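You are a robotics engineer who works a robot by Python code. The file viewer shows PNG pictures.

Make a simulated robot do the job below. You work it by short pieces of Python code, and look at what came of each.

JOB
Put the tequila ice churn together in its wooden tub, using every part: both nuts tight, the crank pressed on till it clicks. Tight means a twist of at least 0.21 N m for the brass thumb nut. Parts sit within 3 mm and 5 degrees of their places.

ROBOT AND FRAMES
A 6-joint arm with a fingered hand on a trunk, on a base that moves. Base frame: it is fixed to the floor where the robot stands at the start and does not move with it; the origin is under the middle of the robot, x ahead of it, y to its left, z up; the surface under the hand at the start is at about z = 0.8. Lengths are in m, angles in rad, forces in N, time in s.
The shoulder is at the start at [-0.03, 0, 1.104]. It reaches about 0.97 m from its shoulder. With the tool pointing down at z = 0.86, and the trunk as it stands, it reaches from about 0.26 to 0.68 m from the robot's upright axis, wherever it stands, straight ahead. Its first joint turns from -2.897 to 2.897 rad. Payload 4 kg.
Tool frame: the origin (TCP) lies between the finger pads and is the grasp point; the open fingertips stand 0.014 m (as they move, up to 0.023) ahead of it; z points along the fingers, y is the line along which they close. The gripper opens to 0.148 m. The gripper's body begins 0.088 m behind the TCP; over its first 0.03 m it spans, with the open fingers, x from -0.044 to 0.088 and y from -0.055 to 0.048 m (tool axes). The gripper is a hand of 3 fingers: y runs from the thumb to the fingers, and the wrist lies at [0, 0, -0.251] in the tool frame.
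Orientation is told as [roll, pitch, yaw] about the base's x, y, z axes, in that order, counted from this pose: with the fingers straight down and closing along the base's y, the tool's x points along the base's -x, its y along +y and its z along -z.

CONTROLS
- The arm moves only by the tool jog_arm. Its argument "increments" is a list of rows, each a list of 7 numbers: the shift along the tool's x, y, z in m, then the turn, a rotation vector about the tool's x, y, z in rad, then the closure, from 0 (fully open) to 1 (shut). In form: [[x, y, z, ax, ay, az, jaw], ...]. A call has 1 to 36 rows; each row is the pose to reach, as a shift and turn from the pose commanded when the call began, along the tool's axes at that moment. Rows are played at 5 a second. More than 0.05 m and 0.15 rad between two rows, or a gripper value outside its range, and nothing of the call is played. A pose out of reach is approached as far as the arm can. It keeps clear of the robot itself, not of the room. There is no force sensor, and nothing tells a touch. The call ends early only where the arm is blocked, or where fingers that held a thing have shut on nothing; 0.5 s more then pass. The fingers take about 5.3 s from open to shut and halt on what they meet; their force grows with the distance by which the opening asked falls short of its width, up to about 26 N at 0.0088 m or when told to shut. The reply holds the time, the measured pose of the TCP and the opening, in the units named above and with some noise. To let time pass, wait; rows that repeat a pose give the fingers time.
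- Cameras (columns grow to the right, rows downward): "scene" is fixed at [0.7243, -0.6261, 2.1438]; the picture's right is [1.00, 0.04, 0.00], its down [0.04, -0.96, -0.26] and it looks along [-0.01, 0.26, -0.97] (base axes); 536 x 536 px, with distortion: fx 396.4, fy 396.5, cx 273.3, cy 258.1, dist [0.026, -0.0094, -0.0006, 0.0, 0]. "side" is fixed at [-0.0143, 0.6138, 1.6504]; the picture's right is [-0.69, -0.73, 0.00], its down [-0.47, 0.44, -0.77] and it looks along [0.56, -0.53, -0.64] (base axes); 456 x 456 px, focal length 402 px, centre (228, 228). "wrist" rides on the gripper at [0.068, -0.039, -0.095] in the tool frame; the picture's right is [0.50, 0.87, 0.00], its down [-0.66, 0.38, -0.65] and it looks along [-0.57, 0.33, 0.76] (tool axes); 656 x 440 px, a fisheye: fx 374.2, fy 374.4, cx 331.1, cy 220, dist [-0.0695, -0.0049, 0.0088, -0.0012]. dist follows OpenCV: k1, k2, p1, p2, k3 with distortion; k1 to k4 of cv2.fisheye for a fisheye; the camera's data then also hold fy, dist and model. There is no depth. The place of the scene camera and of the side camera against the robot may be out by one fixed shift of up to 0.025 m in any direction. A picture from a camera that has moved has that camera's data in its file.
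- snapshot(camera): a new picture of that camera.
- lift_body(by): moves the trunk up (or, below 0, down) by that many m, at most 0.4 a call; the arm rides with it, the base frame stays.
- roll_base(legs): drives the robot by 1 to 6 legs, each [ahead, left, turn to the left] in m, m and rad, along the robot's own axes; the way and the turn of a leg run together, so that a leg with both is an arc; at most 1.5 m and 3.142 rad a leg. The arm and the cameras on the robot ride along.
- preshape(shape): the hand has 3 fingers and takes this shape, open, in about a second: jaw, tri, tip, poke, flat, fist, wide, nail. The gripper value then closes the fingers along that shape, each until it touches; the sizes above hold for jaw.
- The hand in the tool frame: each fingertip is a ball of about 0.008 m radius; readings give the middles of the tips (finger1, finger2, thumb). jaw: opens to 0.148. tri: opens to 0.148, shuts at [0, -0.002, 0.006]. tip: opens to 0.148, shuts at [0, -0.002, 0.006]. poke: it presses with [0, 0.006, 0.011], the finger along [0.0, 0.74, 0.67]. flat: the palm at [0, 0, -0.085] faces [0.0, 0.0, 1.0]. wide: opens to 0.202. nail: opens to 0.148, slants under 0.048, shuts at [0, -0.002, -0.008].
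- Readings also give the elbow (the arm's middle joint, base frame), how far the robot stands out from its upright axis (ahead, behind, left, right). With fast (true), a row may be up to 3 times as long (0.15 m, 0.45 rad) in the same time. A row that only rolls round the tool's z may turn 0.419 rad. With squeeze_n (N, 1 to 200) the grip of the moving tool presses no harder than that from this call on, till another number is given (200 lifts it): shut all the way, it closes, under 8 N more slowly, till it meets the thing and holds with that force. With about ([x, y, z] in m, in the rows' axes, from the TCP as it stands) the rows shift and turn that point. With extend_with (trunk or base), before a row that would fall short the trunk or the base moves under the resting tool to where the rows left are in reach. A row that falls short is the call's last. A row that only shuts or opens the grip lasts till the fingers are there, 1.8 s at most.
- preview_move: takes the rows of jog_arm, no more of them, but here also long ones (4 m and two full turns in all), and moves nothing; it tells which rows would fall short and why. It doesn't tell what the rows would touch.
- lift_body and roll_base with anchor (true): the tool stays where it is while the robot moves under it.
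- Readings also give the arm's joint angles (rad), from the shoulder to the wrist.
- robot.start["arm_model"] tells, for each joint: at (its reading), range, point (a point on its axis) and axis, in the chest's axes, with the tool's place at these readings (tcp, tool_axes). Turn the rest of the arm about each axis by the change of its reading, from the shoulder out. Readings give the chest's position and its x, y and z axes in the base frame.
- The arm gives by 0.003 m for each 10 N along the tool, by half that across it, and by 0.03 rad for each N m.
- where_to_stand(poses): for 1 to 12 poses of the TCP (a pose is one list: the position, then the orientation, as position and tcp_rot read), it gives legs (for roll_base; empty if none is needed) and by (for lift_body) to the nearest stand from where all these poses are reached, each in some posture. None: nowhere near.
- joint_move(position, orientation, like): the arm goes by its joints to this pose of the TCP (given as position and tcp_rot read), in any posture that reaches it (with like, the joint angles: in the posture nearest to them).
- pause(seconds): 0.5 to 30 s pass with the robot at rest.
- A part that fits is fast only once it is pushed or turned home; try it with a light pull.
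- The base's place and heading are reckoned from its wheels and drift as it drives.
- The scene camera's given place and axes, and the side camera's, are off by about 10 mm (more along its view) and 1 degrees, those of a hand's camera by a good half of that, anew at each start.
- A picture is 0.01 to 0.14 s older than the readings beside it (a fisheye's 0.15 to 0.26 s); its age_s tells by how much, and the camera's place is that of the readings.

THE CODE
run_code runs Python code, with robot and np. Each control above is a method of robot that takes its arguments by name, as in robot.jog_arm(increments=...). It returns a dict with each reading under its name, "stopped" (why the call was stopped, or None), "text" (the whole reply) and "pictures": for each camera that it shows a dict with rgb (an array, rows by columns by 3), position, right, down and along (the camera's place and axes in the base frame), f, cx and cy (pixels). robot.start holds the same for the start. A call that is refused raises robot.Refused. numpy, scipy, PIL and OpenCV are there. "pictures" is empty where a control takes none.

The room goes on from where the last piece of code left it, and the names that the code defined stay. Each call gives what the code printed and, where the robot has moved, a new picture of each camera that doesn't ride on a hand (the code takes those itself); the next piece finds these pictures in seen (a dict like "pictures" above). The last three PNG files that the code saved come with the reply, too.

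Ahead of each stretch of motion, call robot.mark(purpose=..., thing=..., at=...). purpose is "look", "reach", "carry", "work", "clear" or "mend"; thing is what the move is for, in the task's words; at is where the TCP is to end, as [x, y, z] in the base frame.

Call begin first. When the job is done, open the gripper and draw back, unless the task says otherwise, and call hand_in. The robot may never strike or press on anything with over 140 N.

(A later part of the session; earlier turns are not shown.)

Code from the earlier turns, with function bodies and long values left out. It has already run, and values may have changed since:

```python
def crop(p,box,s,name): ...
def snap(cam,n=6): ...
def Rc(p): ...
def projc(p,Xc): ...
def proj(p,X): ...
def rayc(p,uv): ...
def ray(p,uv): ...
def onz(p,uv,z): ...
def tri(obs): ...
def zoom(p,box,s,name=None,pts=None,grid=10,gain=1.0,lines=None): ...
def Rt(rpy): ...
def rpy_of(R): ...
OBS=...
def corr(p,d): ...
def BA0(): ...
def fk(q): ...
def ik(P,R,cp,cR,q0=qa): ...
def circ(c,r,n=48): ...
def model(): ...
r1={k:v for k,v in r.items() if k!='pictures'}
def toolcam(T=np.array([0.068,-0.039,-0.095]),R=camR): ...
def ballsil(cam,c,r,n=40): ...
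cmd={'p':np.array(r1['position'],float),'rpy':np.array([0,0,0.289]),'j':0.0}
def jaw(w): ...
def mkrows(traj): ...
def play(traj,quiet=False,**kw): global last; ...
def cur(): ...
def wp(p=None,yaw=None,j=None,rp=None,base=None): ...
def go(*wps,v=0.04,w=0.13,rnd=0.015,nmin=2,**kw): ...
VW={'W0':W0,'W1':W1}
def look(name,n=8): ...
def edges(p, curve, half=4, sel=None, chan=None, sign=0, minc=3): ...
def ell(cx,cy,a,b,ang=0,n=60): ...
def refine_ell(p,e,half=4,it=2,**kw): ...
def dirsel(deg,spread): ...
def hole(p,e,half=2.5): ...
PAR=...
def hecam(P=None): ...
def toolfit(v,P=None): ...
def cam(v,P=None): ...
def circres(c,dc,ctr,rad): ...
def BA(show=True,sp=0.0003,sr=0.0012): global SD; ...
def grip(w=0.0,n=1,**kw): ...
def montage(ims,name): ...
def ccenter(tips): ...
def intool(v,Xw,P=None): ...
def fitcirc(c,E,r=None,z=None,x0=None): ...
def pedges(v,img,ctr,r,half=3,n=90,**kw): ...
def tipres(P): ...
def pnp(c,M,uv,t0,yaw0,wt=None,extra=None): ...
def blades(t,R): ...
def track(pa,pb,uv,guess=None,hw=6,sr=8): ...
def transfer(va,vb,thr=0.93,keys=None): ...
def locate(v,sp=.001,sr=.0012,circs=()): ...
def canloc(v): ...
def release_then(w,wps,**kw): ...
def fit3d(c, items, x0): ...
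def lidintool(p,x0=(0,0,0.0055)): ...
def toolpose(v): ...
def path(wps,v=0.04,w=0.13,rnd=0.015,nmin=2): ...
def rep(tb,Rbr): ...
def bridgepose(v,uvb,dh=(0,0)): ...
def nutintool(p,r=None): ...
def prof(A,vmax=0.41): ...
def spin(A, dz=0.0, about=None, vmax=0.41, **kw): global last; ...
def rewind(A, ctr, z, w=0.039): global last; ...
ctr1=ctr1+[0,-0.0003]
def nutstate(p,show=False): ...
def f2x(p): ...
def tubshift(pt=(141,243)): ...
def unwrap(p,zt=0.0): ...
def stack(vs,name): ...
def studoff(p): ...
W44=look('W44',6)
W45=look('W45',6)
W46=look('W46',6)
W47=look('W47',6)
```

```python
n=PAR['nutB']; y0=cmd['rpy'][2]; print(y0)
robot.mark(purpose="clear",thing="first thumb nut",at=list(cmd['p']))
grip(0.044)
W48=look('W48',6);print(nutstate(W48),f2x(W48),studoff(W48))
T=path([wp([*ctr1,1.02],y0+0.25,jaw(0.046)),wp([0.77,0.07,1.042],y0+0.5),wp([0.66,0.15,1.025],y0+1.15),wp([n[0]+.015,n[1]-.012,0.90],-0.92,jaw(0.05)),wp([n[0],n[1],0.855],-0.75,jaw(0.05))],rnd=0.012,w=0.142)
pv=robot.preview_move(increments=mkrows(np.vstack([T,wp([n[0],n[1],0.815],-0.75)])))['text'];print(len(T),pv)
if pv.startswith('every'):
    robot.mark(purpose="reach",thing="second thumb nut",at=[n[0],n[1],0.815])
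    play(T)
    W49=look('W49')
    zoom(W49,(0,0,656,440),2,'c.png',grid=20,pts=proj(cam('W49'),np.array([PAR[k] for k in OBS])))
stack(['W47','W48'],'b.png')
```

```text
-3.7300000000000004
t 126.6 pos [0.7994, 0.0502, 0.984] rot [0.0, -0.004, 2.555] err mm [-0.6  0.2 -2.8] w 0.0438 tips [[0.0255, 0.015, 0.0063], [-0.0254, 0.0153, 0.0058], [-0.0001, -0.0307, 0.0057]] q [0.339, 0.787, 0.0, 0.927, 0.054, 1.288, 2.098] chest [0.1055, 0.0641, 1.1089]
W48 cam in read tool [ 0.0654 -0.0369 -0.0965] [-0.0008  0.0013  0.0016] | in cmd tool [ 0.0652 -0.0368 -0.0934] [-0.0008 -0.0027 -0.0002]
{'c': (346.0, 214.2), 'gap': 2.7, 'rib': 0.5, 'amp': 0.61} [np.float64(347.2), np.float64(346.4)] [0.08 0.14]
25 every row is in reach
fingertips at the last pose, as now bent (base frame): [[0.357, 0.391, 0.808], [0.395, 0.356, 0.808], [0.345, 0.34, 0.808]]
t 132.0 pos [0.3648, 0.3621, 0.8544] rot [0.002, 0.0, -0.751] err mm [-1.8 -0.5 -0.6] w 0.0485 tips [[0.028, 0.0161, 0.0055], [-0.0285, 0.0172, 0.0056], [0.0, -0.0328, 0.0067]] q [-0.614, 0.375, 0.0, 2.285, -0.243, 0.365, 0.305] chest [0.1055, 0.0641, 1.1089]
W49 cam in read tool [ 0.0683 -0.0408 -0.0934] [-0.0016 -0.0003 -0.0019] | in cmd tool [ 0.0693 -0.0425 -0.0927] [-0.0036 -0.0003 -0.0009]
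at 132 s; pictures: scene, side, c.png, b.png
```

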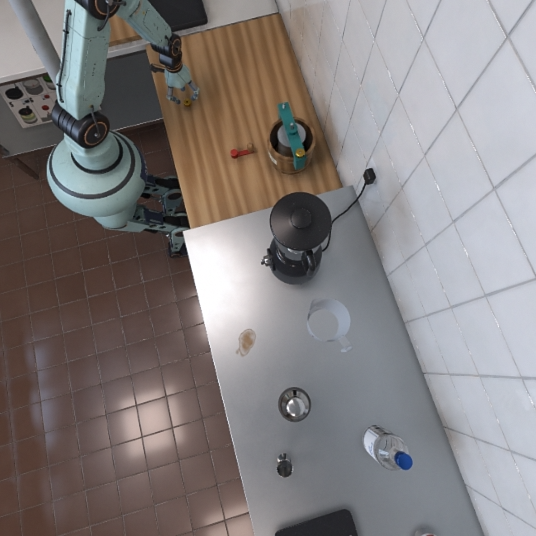

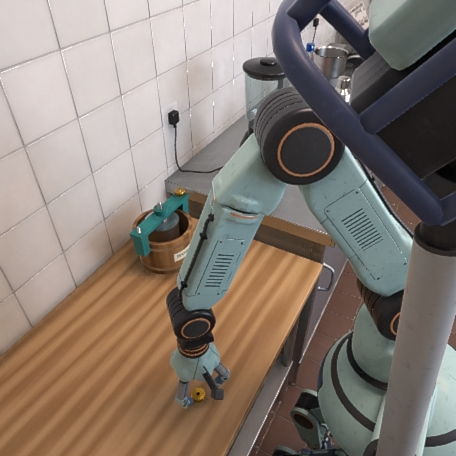

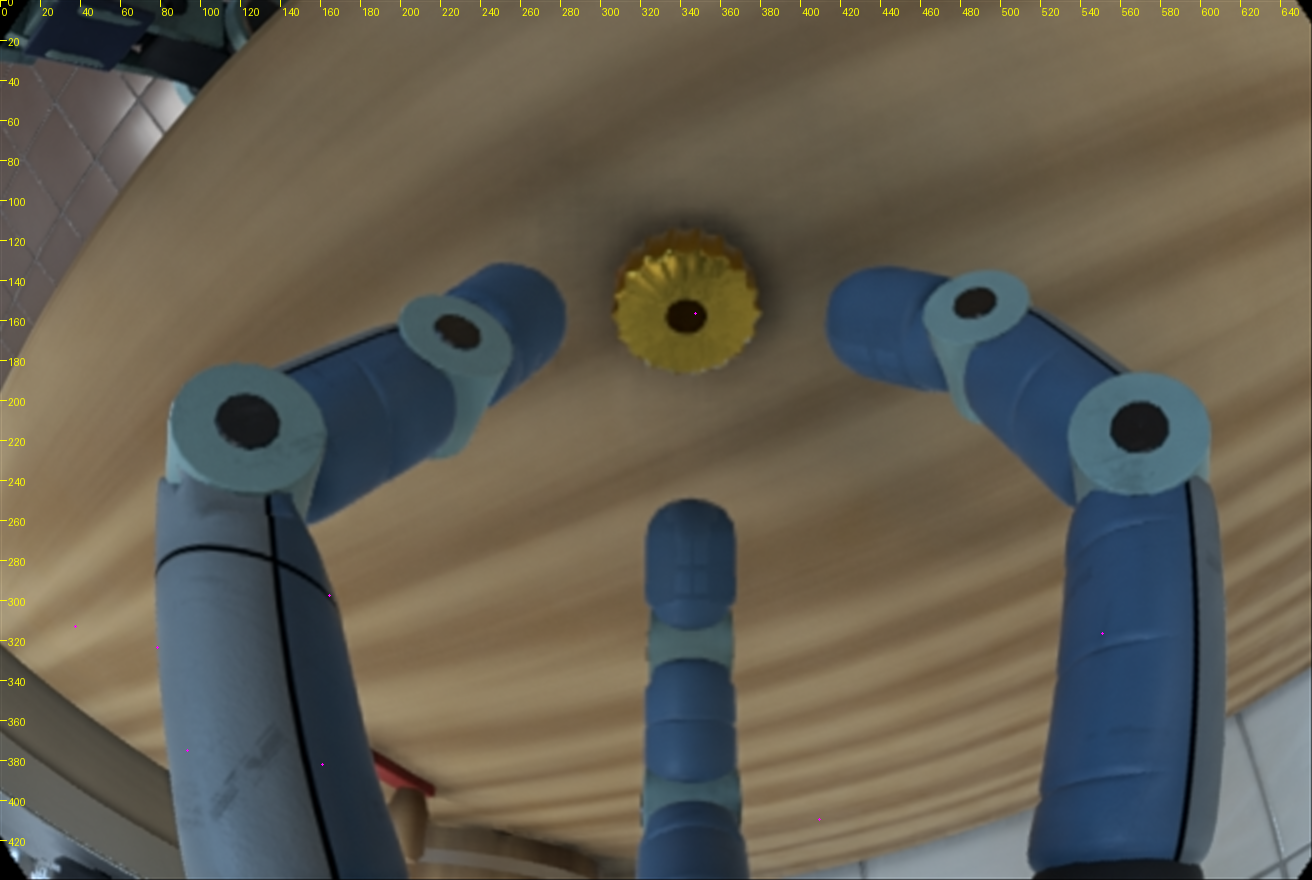

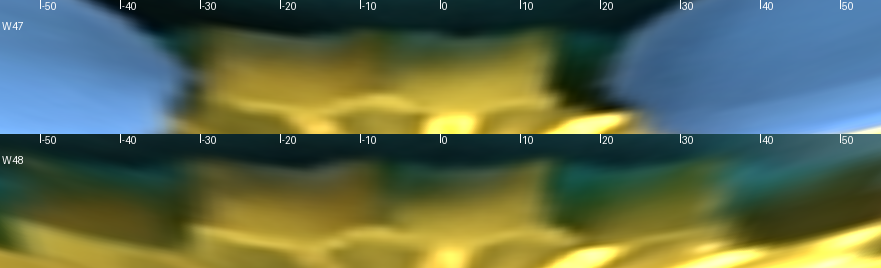

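```python
E,e=refine_ell(W49,(343.3,157.5,10.3,8.8),2,chan=(1,1,1),sign=1)
f=fitcirc(cam('W49'),E,z=PAR['nutB'][2],x0=[.366,.362,.004]);print(f,intool('W49',f[0]),toolfit('W49')[0]-cmd['p'])
xy=cmd['p'][:2]+(f[0]-toolfit('W49')[0])[:2];print(xy)
robot.mark(purpose="reach",thing="second thumb nut",at=[*xy,0.815])
go(wp([*xy,0.826],-0.6,jaw(0.042)),wp([*xy,0.8158],-0.6,jaw(0.040)),v=0.018,rnd=.004)
grip(0,squeeze_n=12)
W50=look('W50');print(nutintool(W50))
zoom(W50,(220,110,480,300),4,'a.png',grid=20)
```

```text
(array([0.3669, 0.3605, 0.8143]), np.float64(0.004203607202325393), np.float64(0.16682329947111077)) [-0.0026  0.0008  0.0395] [-0.0022 -0.0009 -0.0012]
[0.3691 0.3614]
t 133.8 pos [0.3677, 0.3604, 0.8155] rot [0.001, 0.001, -0.602] err mm [-1.4 -1.  -0.3] w 0.0403 tips [[0.0237, 0.0142, 0.0063], [-0.0246, 0.0136, 0.0062], [-0.0001, -0.0288, 0.005]] q [-0.597, 0.482, 0.0, 2.274, -0.311, 0.272, 0.211] chest [0.1055, 0.0641, 1.1089]
t 135.1 pos [0.3676, 0.3603, 0.8153] rot [-0.001, 0.001, -0.602] err mm [-1.5 -1.1 -0.5] w 0.0242 tips [[0.0166, 0.0101, 0.0062], [-0.0175, 0.0097, 0.0051], [0.0009, -0.0187, 0.0061]] q [-0.597, 0.482, 0.0, 2.274, -0.312, 0.272, 0.213] chest [0.1054, 0.0641, 1.1088]
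W50 cam in read tool [ 0.0679 -0.0394 -0.0935] [-0.0021  0.0025  0.0008] | in cmd tool [ 0.0685 -0.0409 -0.0931] [-0.0011  0.0035  0.0028]
((array([-0.0004,  0.0009,  0.0001]), np.float64(0.004228774877623109), np.float64(0.1654041039524257)), array([349.64, 216.25,   9.93,  13.01,  86.58]))
at 135 s; pictures: scene, side, a.png
```

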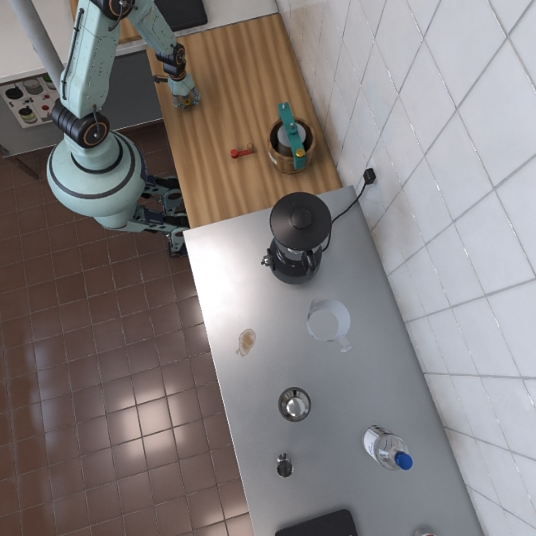

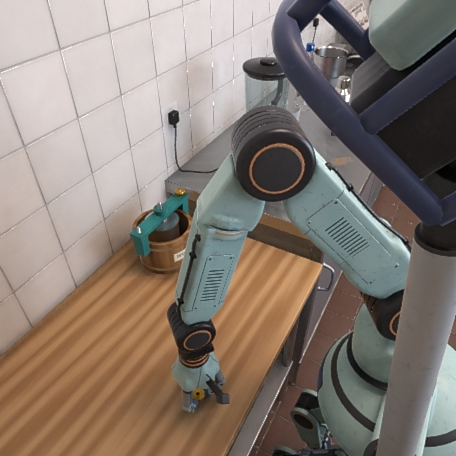

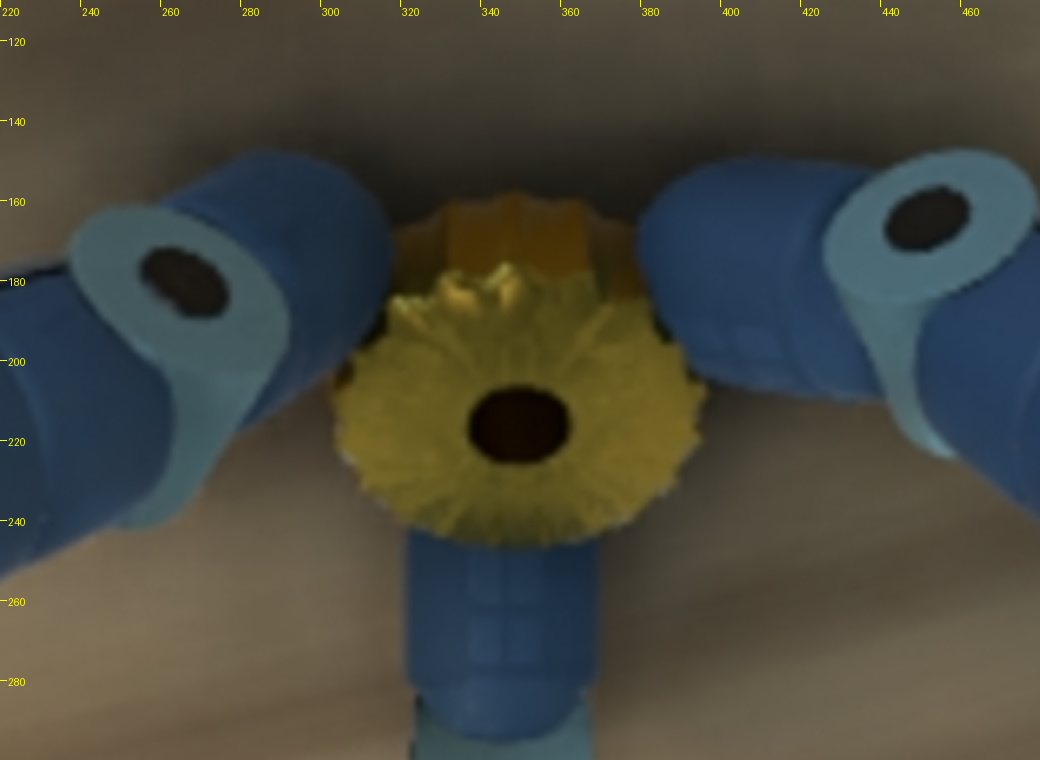

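```python
s2=PAR['s2t']; cp=np.array(r1['chest position']);cR=np.array(r1['chest axes']).T
q,e=ik(np.array([s2[0],s2[1],0.987]),Rt([0,0,1.5]),cp,cR,q0=[0,.7,0,1,0,1.3,-2.8]);print(q,e); Y2=1.5+(q[5]+2.9);print(Y2)
robot.mark(purpose="carry",thing="second thumb nut",at=[s2[0],s2[1],0.989])
p0=cmd['p'].copy(); xy=s2[:2]+[0.0019,0.0002]
T=path([wp(p0+[0.003,0,0.04],-0.5),wp([0.68,0.254,1.035],Y2-0.3),wp([*xy,1.036],Y2),wp([*xy,1.029],Y2)],v=0.034,rnd=0.01,w=0.142)
print(len(T));play(T)
W51=look('W51');print(nutintool(W51))
c=cam('W51');print(proj(c,s2))
zoom(W51,(0,0,656,440),2,'c.png',grid=20,pts=proj(c,np.array([PAR[k] for k in OBS])))
zoom(W51,(300,100,390,240),8,'a.png')
```

```text
[ 0.0353  0.6539  1.1666  0.0058  1.1697 -2.8181] 3.6682977083199667e-13
1.581872534843476
20
t 139.3 pos [0.7434, 0.2323, 1.0271] rot [0.002, -0.001, 1.58] err mm [-1.6 -0.3 -1.9] w 0.0243 tips [[0.0166, 0.0101, 0.0062], [-0.0175, 0.0097, 0.0051], [0.0009, -0.0187, 0.0061]] q [0.037, 0.621, 0.0, 1.101, 0.007, 1.267, -2.899] chest [0.1056, 0.0642, 1.1089]
W51 cam in read tool [ 0.0677 -0.0372 -0.0947] [-0.0008  0.0013 -0.0002] | in cmd tool [ 0.0681 -0.0356 -0.0927] [-0.0028  0.0003  0.0017]
((array([ 0.0016,  0.0004, -0.0023]), np.float64(0.004228774877623109), np.float64(0.15839269535251463)), array([351.92, 216.43,  10.26,  13.27,  85.24]))
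[[342.6503 148.0525]]
at 139 s; pictures: scene, side, c.png, a.png
```

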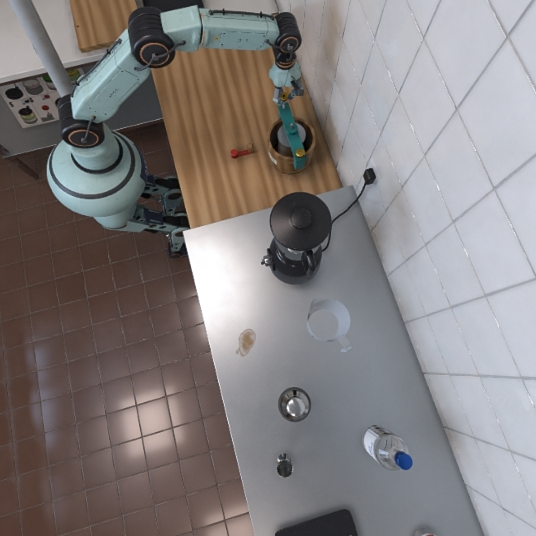

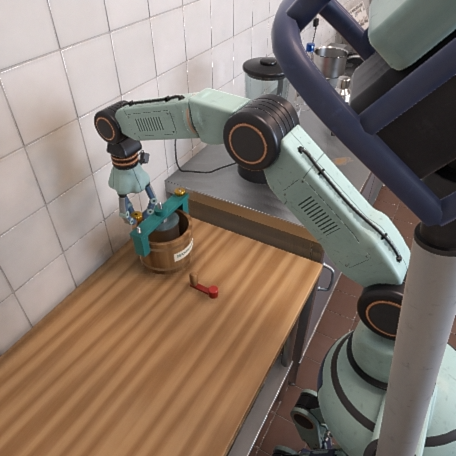

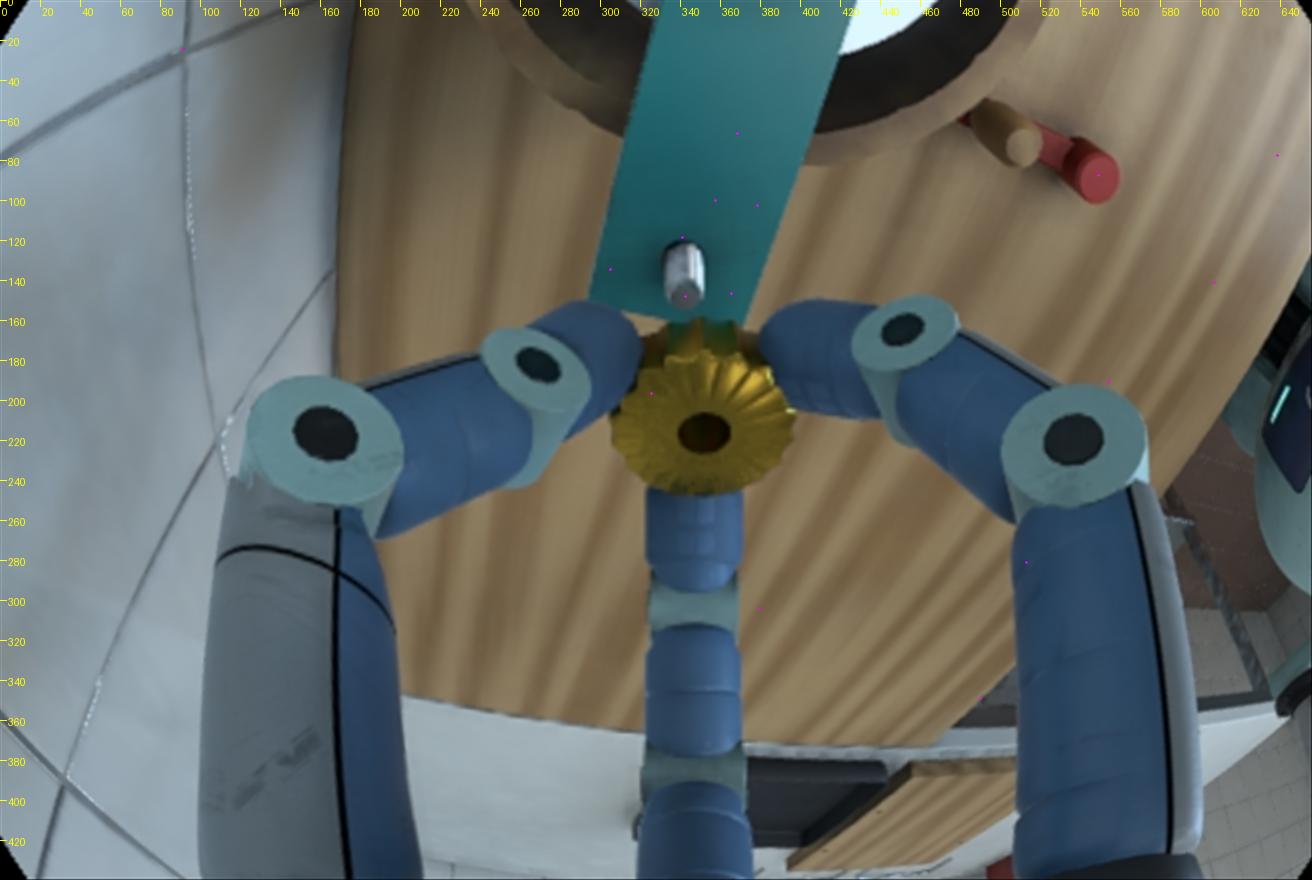

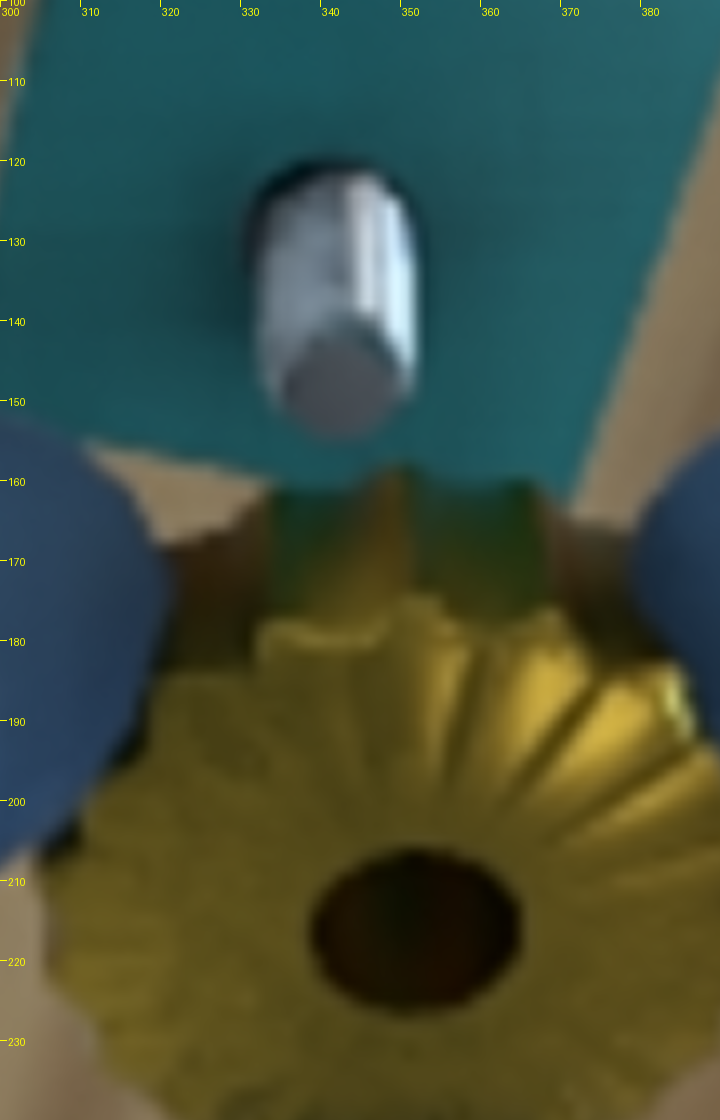

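```python
OBS['s2t']['W51']=(342.4,148.0);OBS['tB']['W51']=(92.3,26);E,e=refine_ell(W51,(548.8,88,10.5,13),2);OBS['hub']['W51']=e[:2];locate('W51')
nt=onz(hecam(),[(351.9,216.6)],0.0)[0];t,R=toolfit('W51');d=t+R@(nt+[0,0,.016])-s2;print(nt,d)
xy=cmd['p'][:2]-d[:2]+[-0.0003,0]
play([wp([*xy,z]) for z in (1.026,1.018,1.010,1.004,1.001,0.998,0.995,0.992,0.9895,0.9885)])
W52=look('W52',6);print(nutstate(W52))
zoom(W52,(240,110,455,320),4,'a.png')
```

```text
loc W51 [ 0.0003 -0.0005  0.0008 -0.0001 -0.0007 -0.0004] 0.28 tool-cmd [-2.5 -0.6 -1.1]
[-0.      0.0015  0.    ] [-0.0022 -0.0004  0.027 ]
t 141.7 pos [0.7436, 0.2317, 0.9879] rot [0.0, -0.001, 1.579] err mm [-3.3 -1.3 -0.6] w 0.0253 tips [[0.0178, 0.0112, 0.0065], [-0.0178, 0.0113, 0.0046], [-0.0003, -0.0188, 0.0047]] q [0.035, 0.658, 0.0, 1.152, 0.005, 1.182, -2.897] chest [0.1053, 0.0641, 1.1089]
W52 cam in read tool [ 0.0677 -0.0385 -0.0943] [-0.0011  0.0009 -0.0003] | in cmd tool [ 0.0692 -0.035  -0.0936] [-0.0011 -0.0001  0.0026]
{'c': (352.6, 218.6), 'gap': 10.2, 'rib': 8.4, 'amp': 0.48}
at 142 s; pictures: scene, side, a.png
```

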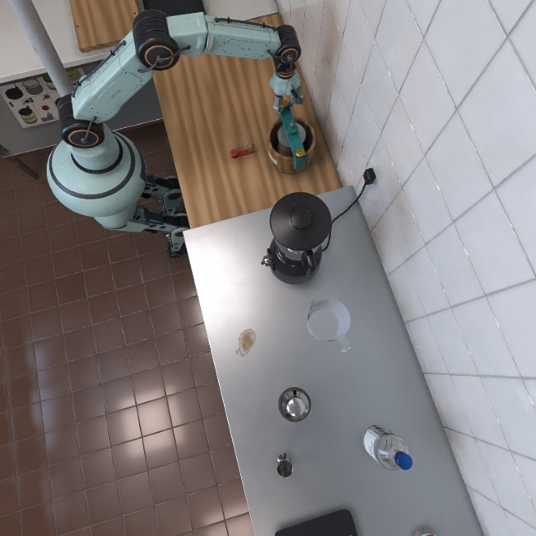

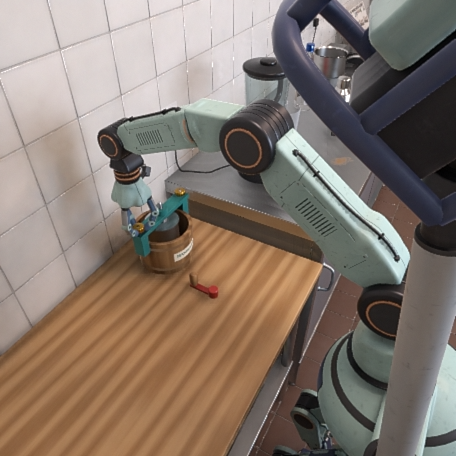

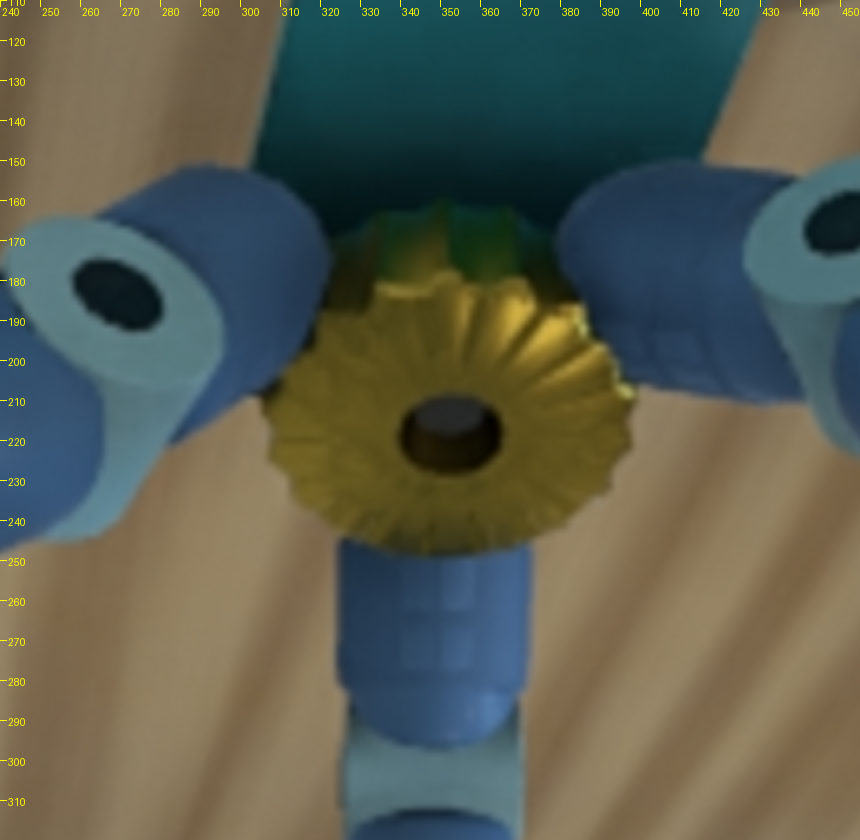

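```python
robot.mark(purpose="work",thing="second thumb nut",at=[s2[0],s2[1],0.985])
spin(5.83,0.0017,about=[0,0.0018,0])
W53=look('W53',6);s=nutstate(W53);print(s,f2x(W53))
ctr2=(cmd['p']+Rt(cmd['rpy'])@[0,0.0018,0])[:2]+[0,-0.0002];print(ctr2)
vs=['W52','W53']
if s['gap']<8.8:
    rewind(5.83,ctr2,0.9882)
    grip(0,squeeze_n=12)
    W54=look('W54',6);print(nutstate(W54),f2x(W54))
    spin(5.83,0.0011)
    W55=look('W55',6);print(nutstate(W55),f2x(W55),studoff(W55));vs+=['W54','W55']
stack(vs,'b.png')
montage([zoom(VW[v],(295,145,405,260),3.2) for v in vs],'a.png')
```

```text
t 145.2 pos [0.7442, 0.2322, 0.9863] rot [0.002, -0.001, 2.034] yawerr -0.001 err mm [-2.5 -1.6 -0.5] w 0.0246 tips [[0.0165, 0.01, 0.0047], [-0.0178, 0.0113, 0.0046], [-0.0003, -0.0188, 0.0047]] q [0.035, 0.66, 0.0, 1.152, 0.005, 1.18, 2.932]
W53 cam in read tool [ 0.0668 -0.0388 -0.0948] [ 0.0009 -0.0002  0.0007] | in cmd tool [ 0.0672 -0.036  -0.0942] [-0.0011 -0.0012  0.0018]
{'c': (352.2, 218.8), 'gap': 8.05, 'rib': 6.2, 'amp': 0.44} [np.float64(347.2), np.float64(346.7)]
[0.7451 0.2328]
t 149.6 pos [0.7435, 0.2317, 0.9876] rot [0.0, 0.001, 1.58] err mm [-1.6 -1.1 -0.6] w 0.0402 q [0.035, 0.654, 0.0, 1.161, 0.005, 1.178, -2.899]
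t 150.8 pos [0.7432, 0.2314, 0.9873] rot [0.002, 0.001, 1.58] err mm [-1.9 -1.4 -0.9] w 0.0256 tips [[0.0166, 0.01, 0.0059], [-0.0183, 0.0113, 0.0041], [-0.0002, -0.0189, 0.0047]] q [0.035, 0.653, 0.0, 1.161, 0.005, 1.176, -2.899] chest [0.1053, 0.0647, 1.1077]
W54 cam in read tool [ 0.0672 -0.038  -0.0936] [ 0.0013 -0.0002 -0.    ] | in cmd tool [ 0.0686 -0.0361 -0.0927] [-0.0007  0.0008  0.0019]
{'c': (348.4, 216.8), 'gap': 8.0, 'rib': 1.4, 'amp': 0.27} [np.float64(346.1), np.float64(346.3)]
t 154.4 pos [0.7426, 0.2313, 0.9865] rot [0.001, 0.0, 2.027] yawerr -0.008 err mm [-2.5 -1.5 -0.6] w 0.0259 tips [[0.0176, 0.0097, 0.0051], [-0.0179, 0.0087, 0.0047], [-0.0002, -0.0189, 0.0047]] q [0.035, 0.656, 0.0, 1.162, 0.005, 1.173, 2.936]
W55 cam in read tool [ 0.0666 -0.0389 -0.0919] [ 0.0022 -0.0018 -0.0024] | in cmd tool [ 0.0671 -0.0355 -0.0913] [ 0.0012 -0.0018  0.0057]
{'c': (347.3, 217.3), 'gap': 4.7, 'rib': -1.1, 'amp': 0.44} [np.float64(346.1), np.float64(346.3)] [-0.05 -1.7 ]
at 154 s; pictures: scene, side, b.png, a.png
```

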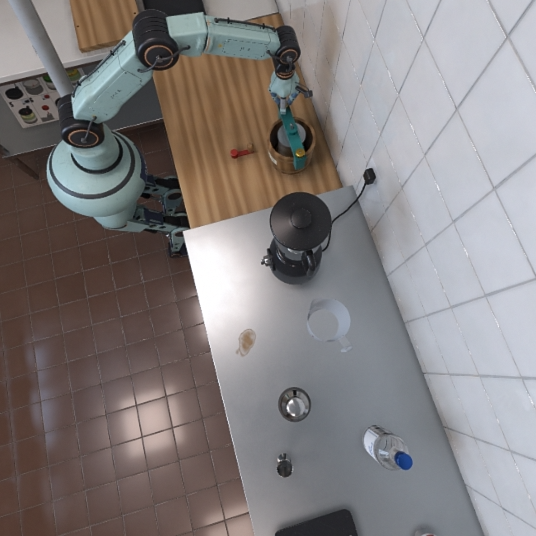

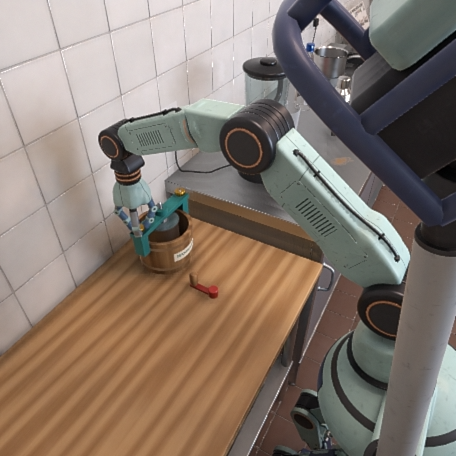

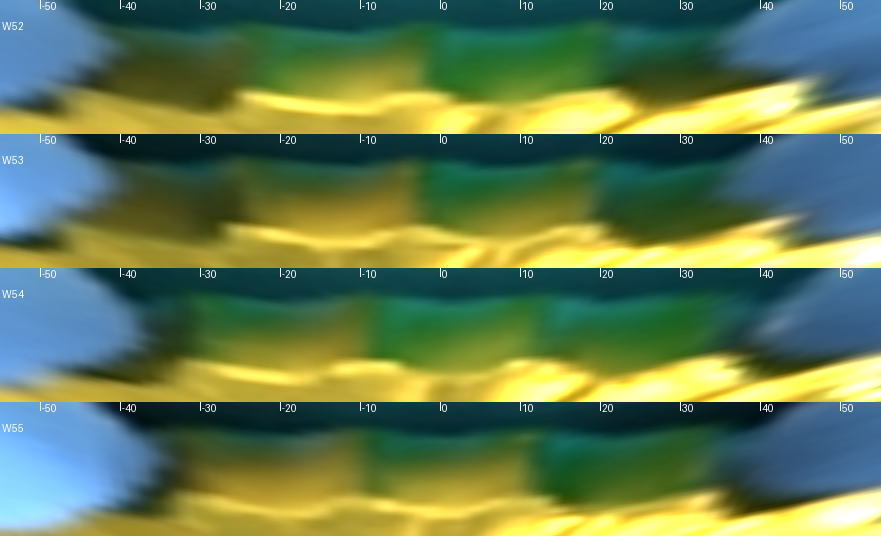

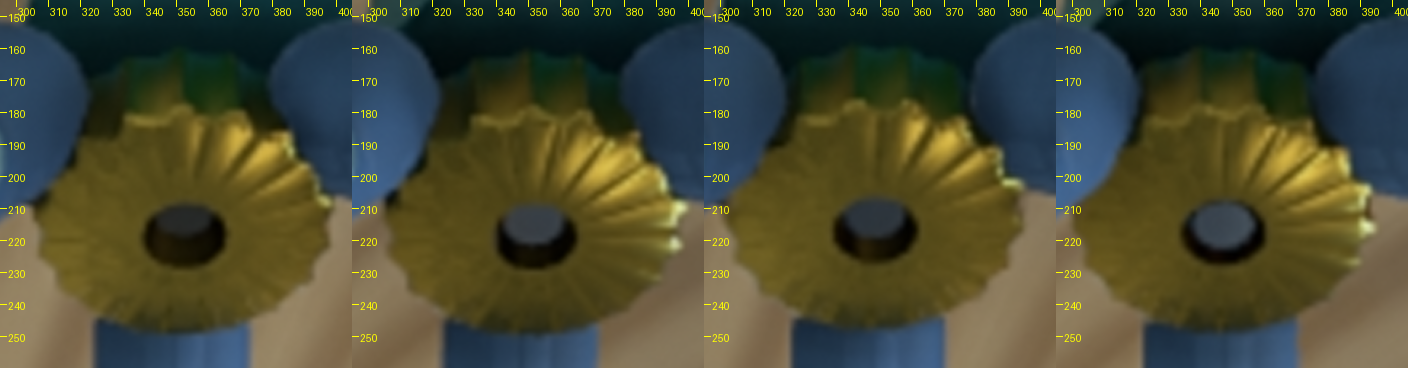

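```python
rewind(5.83,ctr2,0.9870)
grip(0,squeeze_n=12)
W56=look('W56',6);print(nutstate(W56),f2x(W56),studoff(W56))
spin(5.83,0.0008)
W57=look('W57',6);print(nutstate(W57),f2x(W57),studoff(W57),tubshift((183,250)))
rewind(4.6,ctr2,0.9858)
grip(0,squeeze_n=200)
W58=look('W58',6);print(nutstate(W58),f2x(W58),studoff(W58))
vs=['W56','W57','W58'];stack(vs,'b.png')
montage([zoom(VW[v],(275,135,425,290),3.2) for v in vs],'a.png')
```

```text
t 158.8 pos [0.7436, 0.2312, 0.9861] rot [-0.001, 0.0, 1.586] err mm [-1.5 -1.6 -0.9] w 0.038 q [0.035, 0.653, 0.0, 1.168, 0.005, 1.169, -2.904]
t 160.3 pos [0.7431, 0.2318, 0.9857] rot [-0.005, 0.001, 1.58] err mm [-2.  -1.  -1.3] w 0.024 tips [[0.0175, 0.0101, 0.0051], [-0.0168, 0.01, 0.0049], [-0.0009, -0.0204, 0.0066]] q [0.035, 0.653, 0.0, 1.168, 0.005, 1.168, -2.901] chest [0.1067, 0.0645, 1.1075]
W56 cam in read tool [ 0.067  -0.0389 -0.0929] [-0.0023 -0.0008 -0.0014] | in cmd tool [ 0.068  -0.0362 -0.0919] [0.0027 0.0002 0.0005]
{'c': (350.2, 218.7), 'gap': 5.15, 'rib': -5.5, 'amp': 0.3} [np.float64(346.0), np.float64(346.2)] [-0.12 -1.94]
t 164.0 pos [0.7438, 0.2326, 0.985] rot [-0.002, 0.001, 2.035] yawerr -0.0 err mm [-1.3 -0.2 -1.2] w 0.0229 tips [[0.0171, 0.01, 0.0066], [-0.0169, 0.0099, 0.0054], [-0.0009, -0.0204, 0.0066]] q [0.035, 0.656, 0.0, 1.162, 0.007, 1.171, 2.932]
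W57 cam in read tool [ 0.0675 -0.0377 -0.0941] [-0.0007 -0.0016  0.0012] | in cmd tool [ 0.067  -0.0362 -0.093 ] [ 0.0013 -0.0006  0.0013]
{'c': (351.1, 218.5), 'gap': 2.85, 'rib': -7.6, 'amp': 0.36} [np.float64(346.1), np.float64(346.2)] [ 0.01 -0.2 ] (array([ 0.02, -0.02]), 1.0)
t 167.8 pos [0.7434, 0.2324, 0.9853] rot [0.004, 0.001, 0.354] err mm [-1.7 -0.4 -0.5] w 0.0399 q [0.035, 0.658, 0.0, 1.161, 0.009, 1.175, -1.676]
t 169.3 pos [0.7436, 0.2321, 0.9852] rot [0.001, 0.002, 0.351] err mm [-1.5 -0.7 -0.6] w 0.0238 tips [[0.0185, 0.01, 0.0052], [-0.0157, 0.0101, 0.0051], [-0.0003, -0.0184, 0.0062]] q [0.037, 0.658, 0.0, 1.162, 0.007, 1.173, -1.67] chest [0.1063, 0.0644, 1.1075]
W58 cam in read tool [ 0.069  -0.0385 -0.0928] [0.0003 0.0024 0.0016] | in cmd tool [ 0.0705 -0.0387 -0.0923] [-0.0007  0.0044  0.0024]
{'c': (349.7, 217.6), 'gap': 2.95, 'rib': -3.1, 'amp': 0.27} [np.float64(346.9), np.float64(346.5)] [-0.13 -0.25]
at 169 s; pictures: scene, side, b.png, a.png
```

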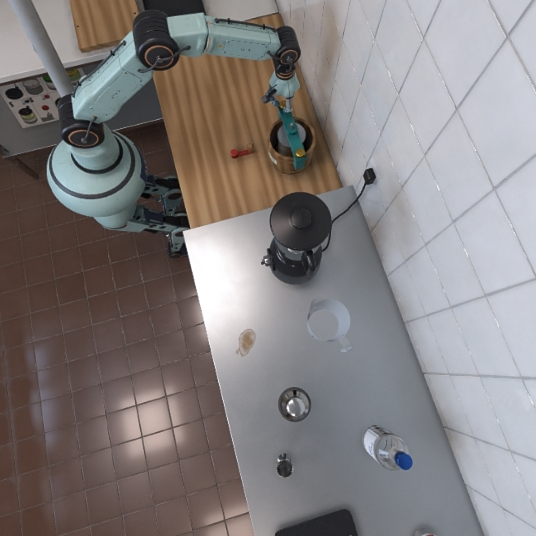

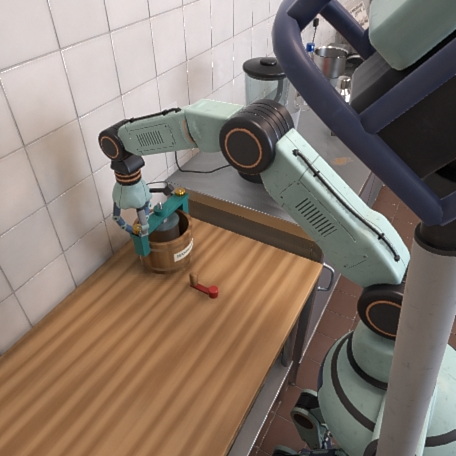

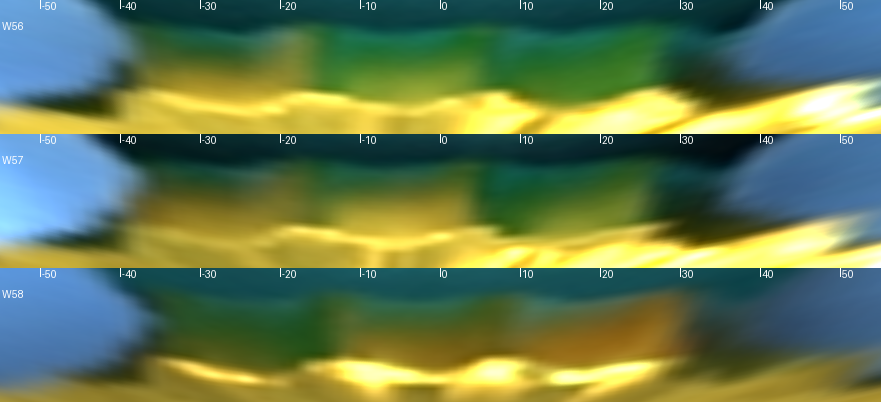

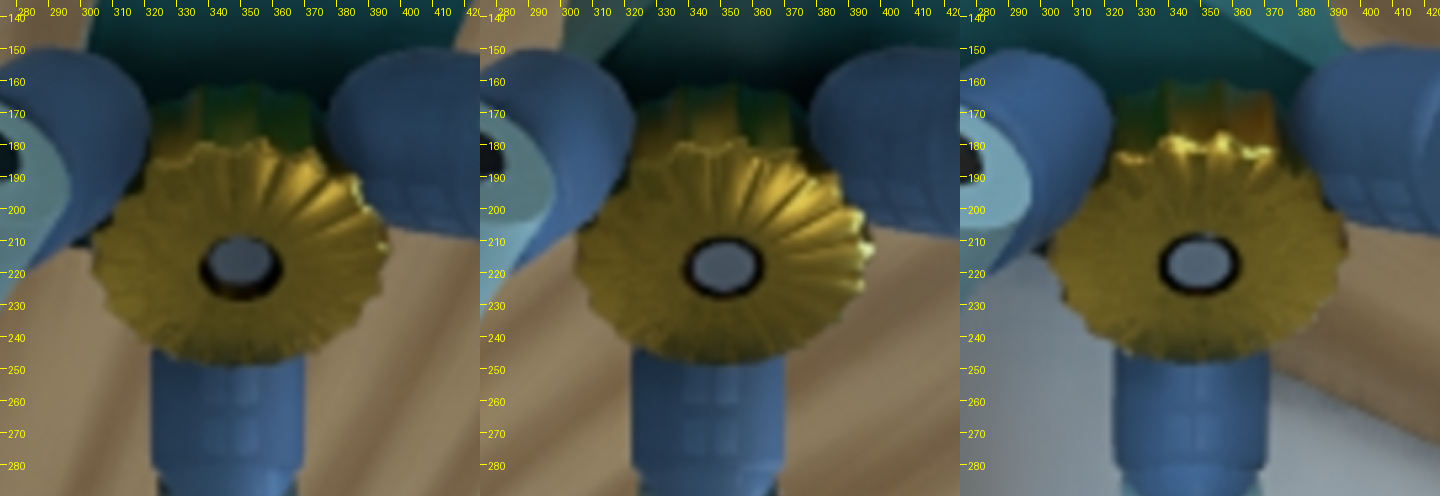

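```python
spin(1.3,0.0004,vmax=0.25)
W59=look('W59',6);print(nutstate(W59),f2x(W59),studoff(W59),tubshift((183,250)))
vs=['W58','W59'];stack(vs,'b.png')
montage([zoom(VW[v],(240,135,455,320),3.2) for v in vs],'a.png')
```

```text
t 171.0 pos [0.7435, 0.2328, 0.9854] rot [0.002, 0.001, -0.947] yawerr 0.001 err mm [-1.6  0.   0. ] w 0.0242 tips [[0.0174, 0.009, 0.0047], [-0.0157, 0.0101, 0.0051], [-0.0003, -0.0182, 0.0054]] q [0.035, 0.654, 0.0, 1.169, 0.009, 1.166, -0.372]
W59 cam in read tool [ 0.0682 -0.0412 -0.0924] [0.0016 0.0004 0.0018] | in cmd tool [ 0.069  -0.0428 -0.0924] [-0.0004  0.0014  0.0006]
{'c': (348.4, 218.1), 'gap': 2.1, 'rib': -3.8, 'amp': 0.36} [np.float64(345.7), np.float64(345.5)] [-0.12  0.09] (array([ 0.02, -0.02]), 1.0)
at 171 s; pictures: scene, side, b.png, a.png
```

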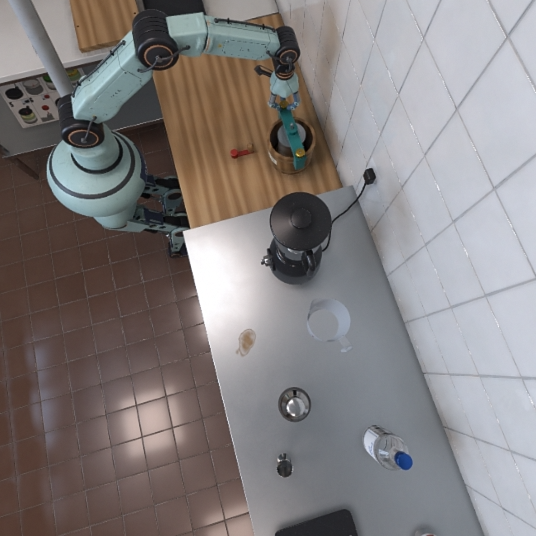

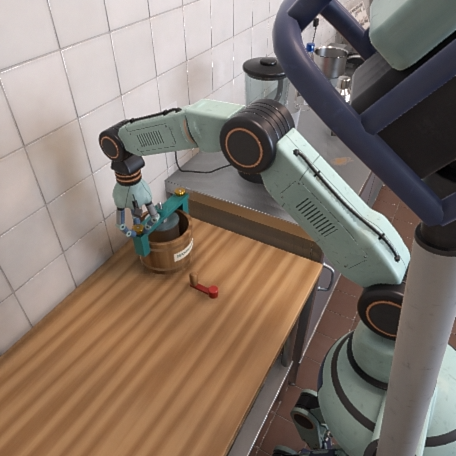

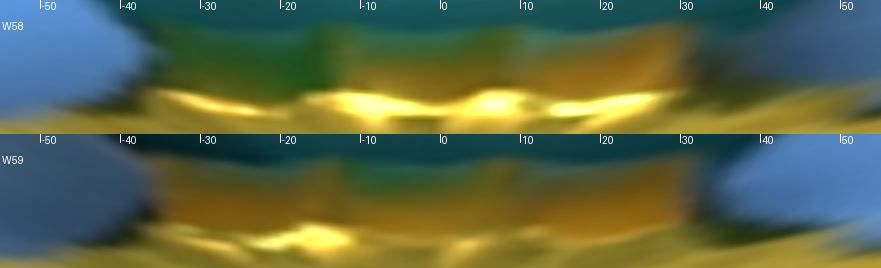

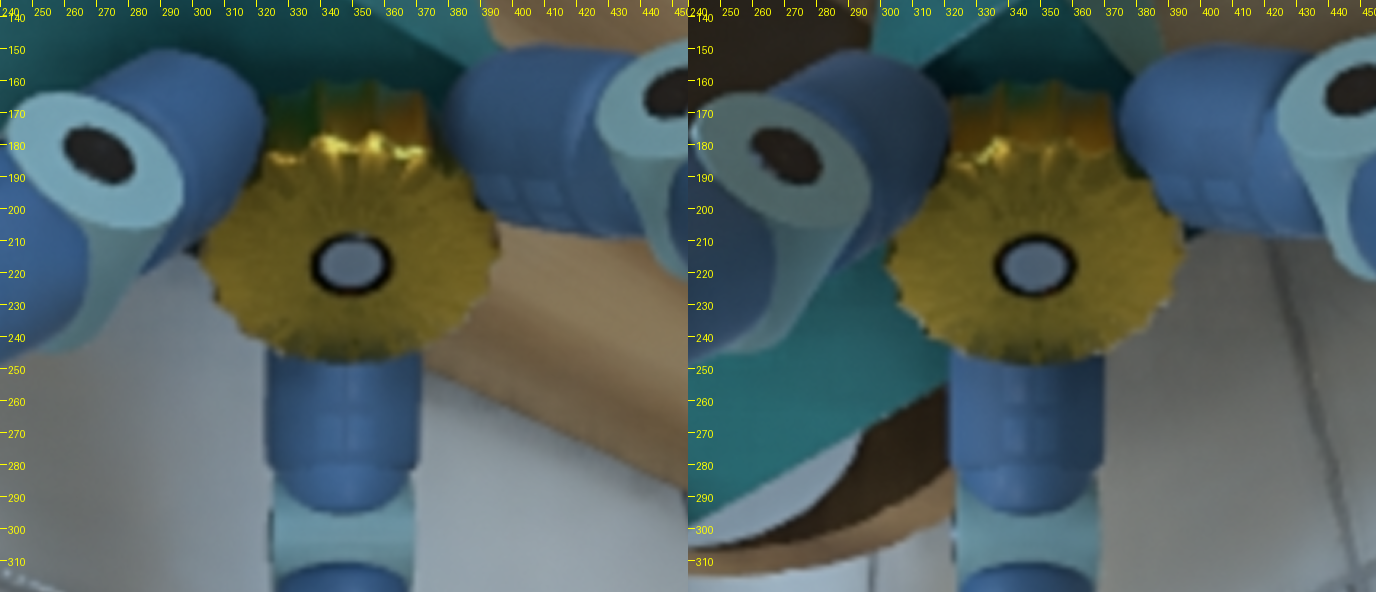

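```python
vs=['W59']
for i in range(3):
    spin(0.4,0.0,vmax=0.13)
    v='W6%d'%i; p=look(v,6); vs.append(v); fx=f2x(p); print(nutstate(p),fx,studoff(p),tubshift((183,250)))
    if fx[0]>348.5: break
stack(vs,'b.png')
montage([zoom(VW[v],(240,135,455,320),3.2) for v in vs[-2:]],'a.png')
```

```text
t 172.3 pos [0.743, 0.2329, 0.9855] rot [-0.005, 0.001, -1.346] yawerr 0.002 err mm [-2.1  0.1  0.1] w 0.0241 tips [[0.0163, 0.0097, 0.0047], [-0.0179, 0.0083, 0.0046], [-0.0003, -0.0182, 0.0054]] q [0.033, 0.66, 0.0, 1.161, 0.005, 1.176, 0.03]
W60 cam in read tool [ 0.0674 -0.0405 -0.0919] [ 0.0007 -0.0013  0.0027] | in cmd tool [ 0.0678 -0.0422 -0.0923] [ 0.0057 -0.0003  0.0006]
{'c': (347.6, 219.1), 'gap': 2.85, 'rib': -2.1, 'amp': 0.24} [np.float64(343.6), np.float64(343.4)] [0.01 0.18] (array([ 0.01, -0.03]), 1.0)
t 173.5 pos [0.7433, 0.2326, 0.9856] rot [-0.003, -0.001, -1.745] yawerr 0.003 err mm [-1.8 -0.2  0.2] w 0.0241 tips [[0.0171, 0.0087, 0.0048], [-0.0166, 0.0097, 0.0046], [-0.0003, -0.0182, 0.0054]] q [0.033, 0.66, 0.0, 1.159, 0.005, 1.176, 0.428]
W61 cam in read tool [ 0.0669 -0.0407 -0.0923] [0.0014 0.0002 0.0009] | in cmd tool [ 0.0664 -0.0424 -0.0926] [ 0.0044 -0.0009 -0.0022]
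{'c': (347.5, 218.2), 'gap': 2.1, 'rib': -2.9, 'amp': 0.28} [np.float64(350.9), np.float64(345.7)] [0.01 0.17] (array([ 0.01, -0.02]), 1.0)
at 173 s; pictures: scene, side, b.png, a.png
```

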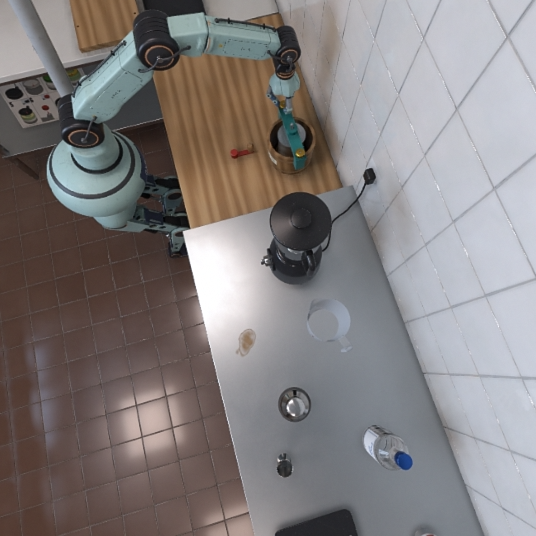

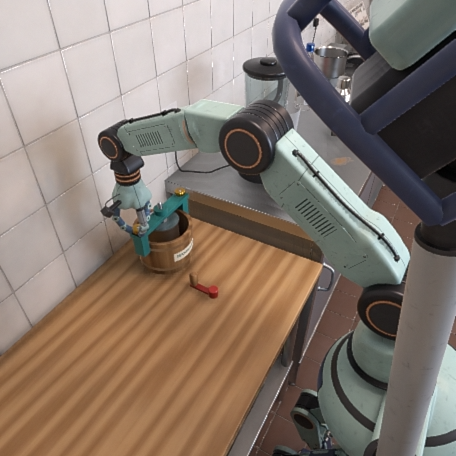

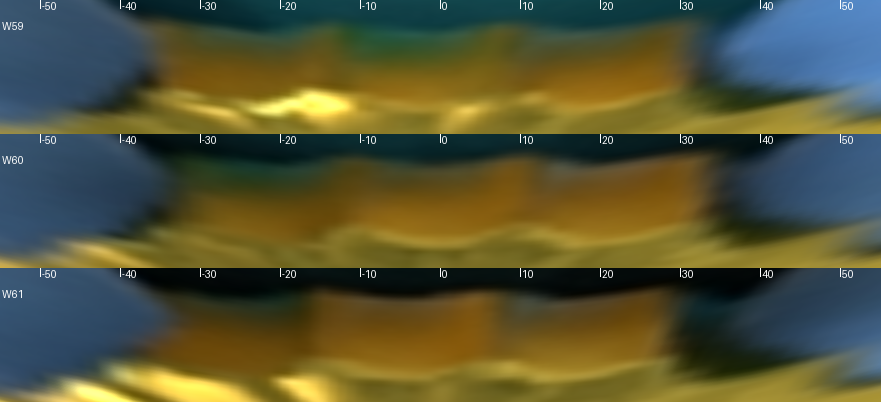

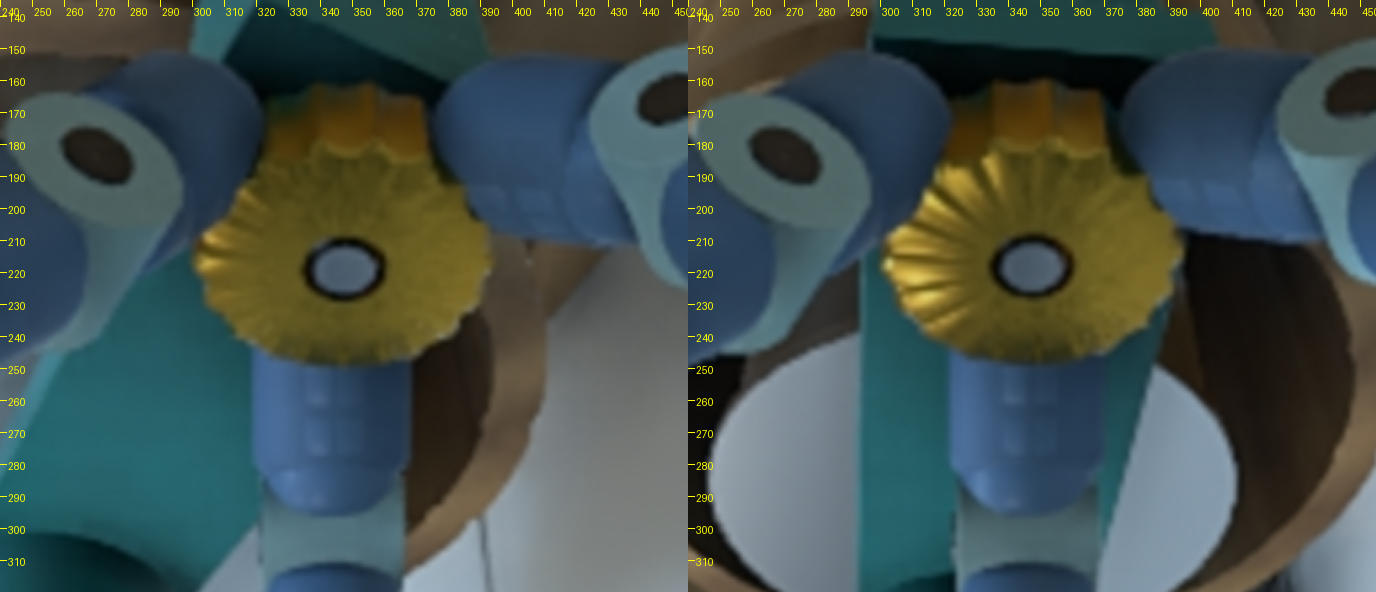

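```python
vs=['W61']
for i in range(2,8):
    spin(0.3,0.0,vmax=0.12)
    v='W6%d'%i; p=look(v,6); vs.append(v); fx=f2x(p); print(nutstate(p),fx,studoff(p),tubshift((183,250)))
    if min(fx)>349: break
stack(vs,'b.png')
montage([zoom(VW[v],(240,135,455,320),3.2) for v in vs[-2:]],'a.png')
```

```text
t 174.5 pos [0.7439, 0.2313, 0.9844] rot [-0.007, 0.0, -2.043] yawerr 0.005 err mm [-1.2 -1.5 -1. ] w 0.0238 tips [[0.0169, 0.0077, 0.0054], [-0.0137, 0.0116, 0.005], [-0.0003, -0.0182, 0.0054]] q [0.037, 0.66, 0.0, 1.159, 0.009, 1.176, 0.721]
W62 cam in read tool [ 0.0675 -0.0413 -0.0936] [-0.001   0.0004 -0.0026] | in cmd tool [ 0.0654 -0.0414 -0.0929] [ 0.006   0.0004 -0.0078]
{'c': (348.2, 216.9), 'gap': 2.7, 'rib': 2.8, 'amp': 0.52} [np.float64(339.0), np.float64(352.6)] [-0.11  0.22] (array([ 0.01, -0.02]), 1.0)
t 175.7 pos [0.7438, 0.2311, 0.9844] rot [-0.002, 0.003, -2.337] yawerr 0.011 err mm [-1.3 -1.7 -1. ] w 0.0239 tips [[0.0176, 0.0089, 0.0052], [-0.0144, 0.0133, 0.0057], [0.0, -0.0187, 0.0054]] q [0.035, 0.656, 0.0, 1.166, 0.009, 1.168, 1.018]
W63 cam in read tool [ 0.068  -0.041  -0.0939] [-0.0009 -0.0019 -0.0023] | in cmd tool [ 0.0651 -0.0414 -0.0932] [ 0.0011  0.0011 -0.0135]
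{'c': (348.2, 216.4), 'gap': 1.9, 'rib': -1.3, 'amp': 0.38} [np.float64(356.0), np.float64(353.5)] [-0.16  0.23] (array([ 0.01, -0.03]), 1.0)
at 176 s; pictures: scene, side, b.png, a.png
```

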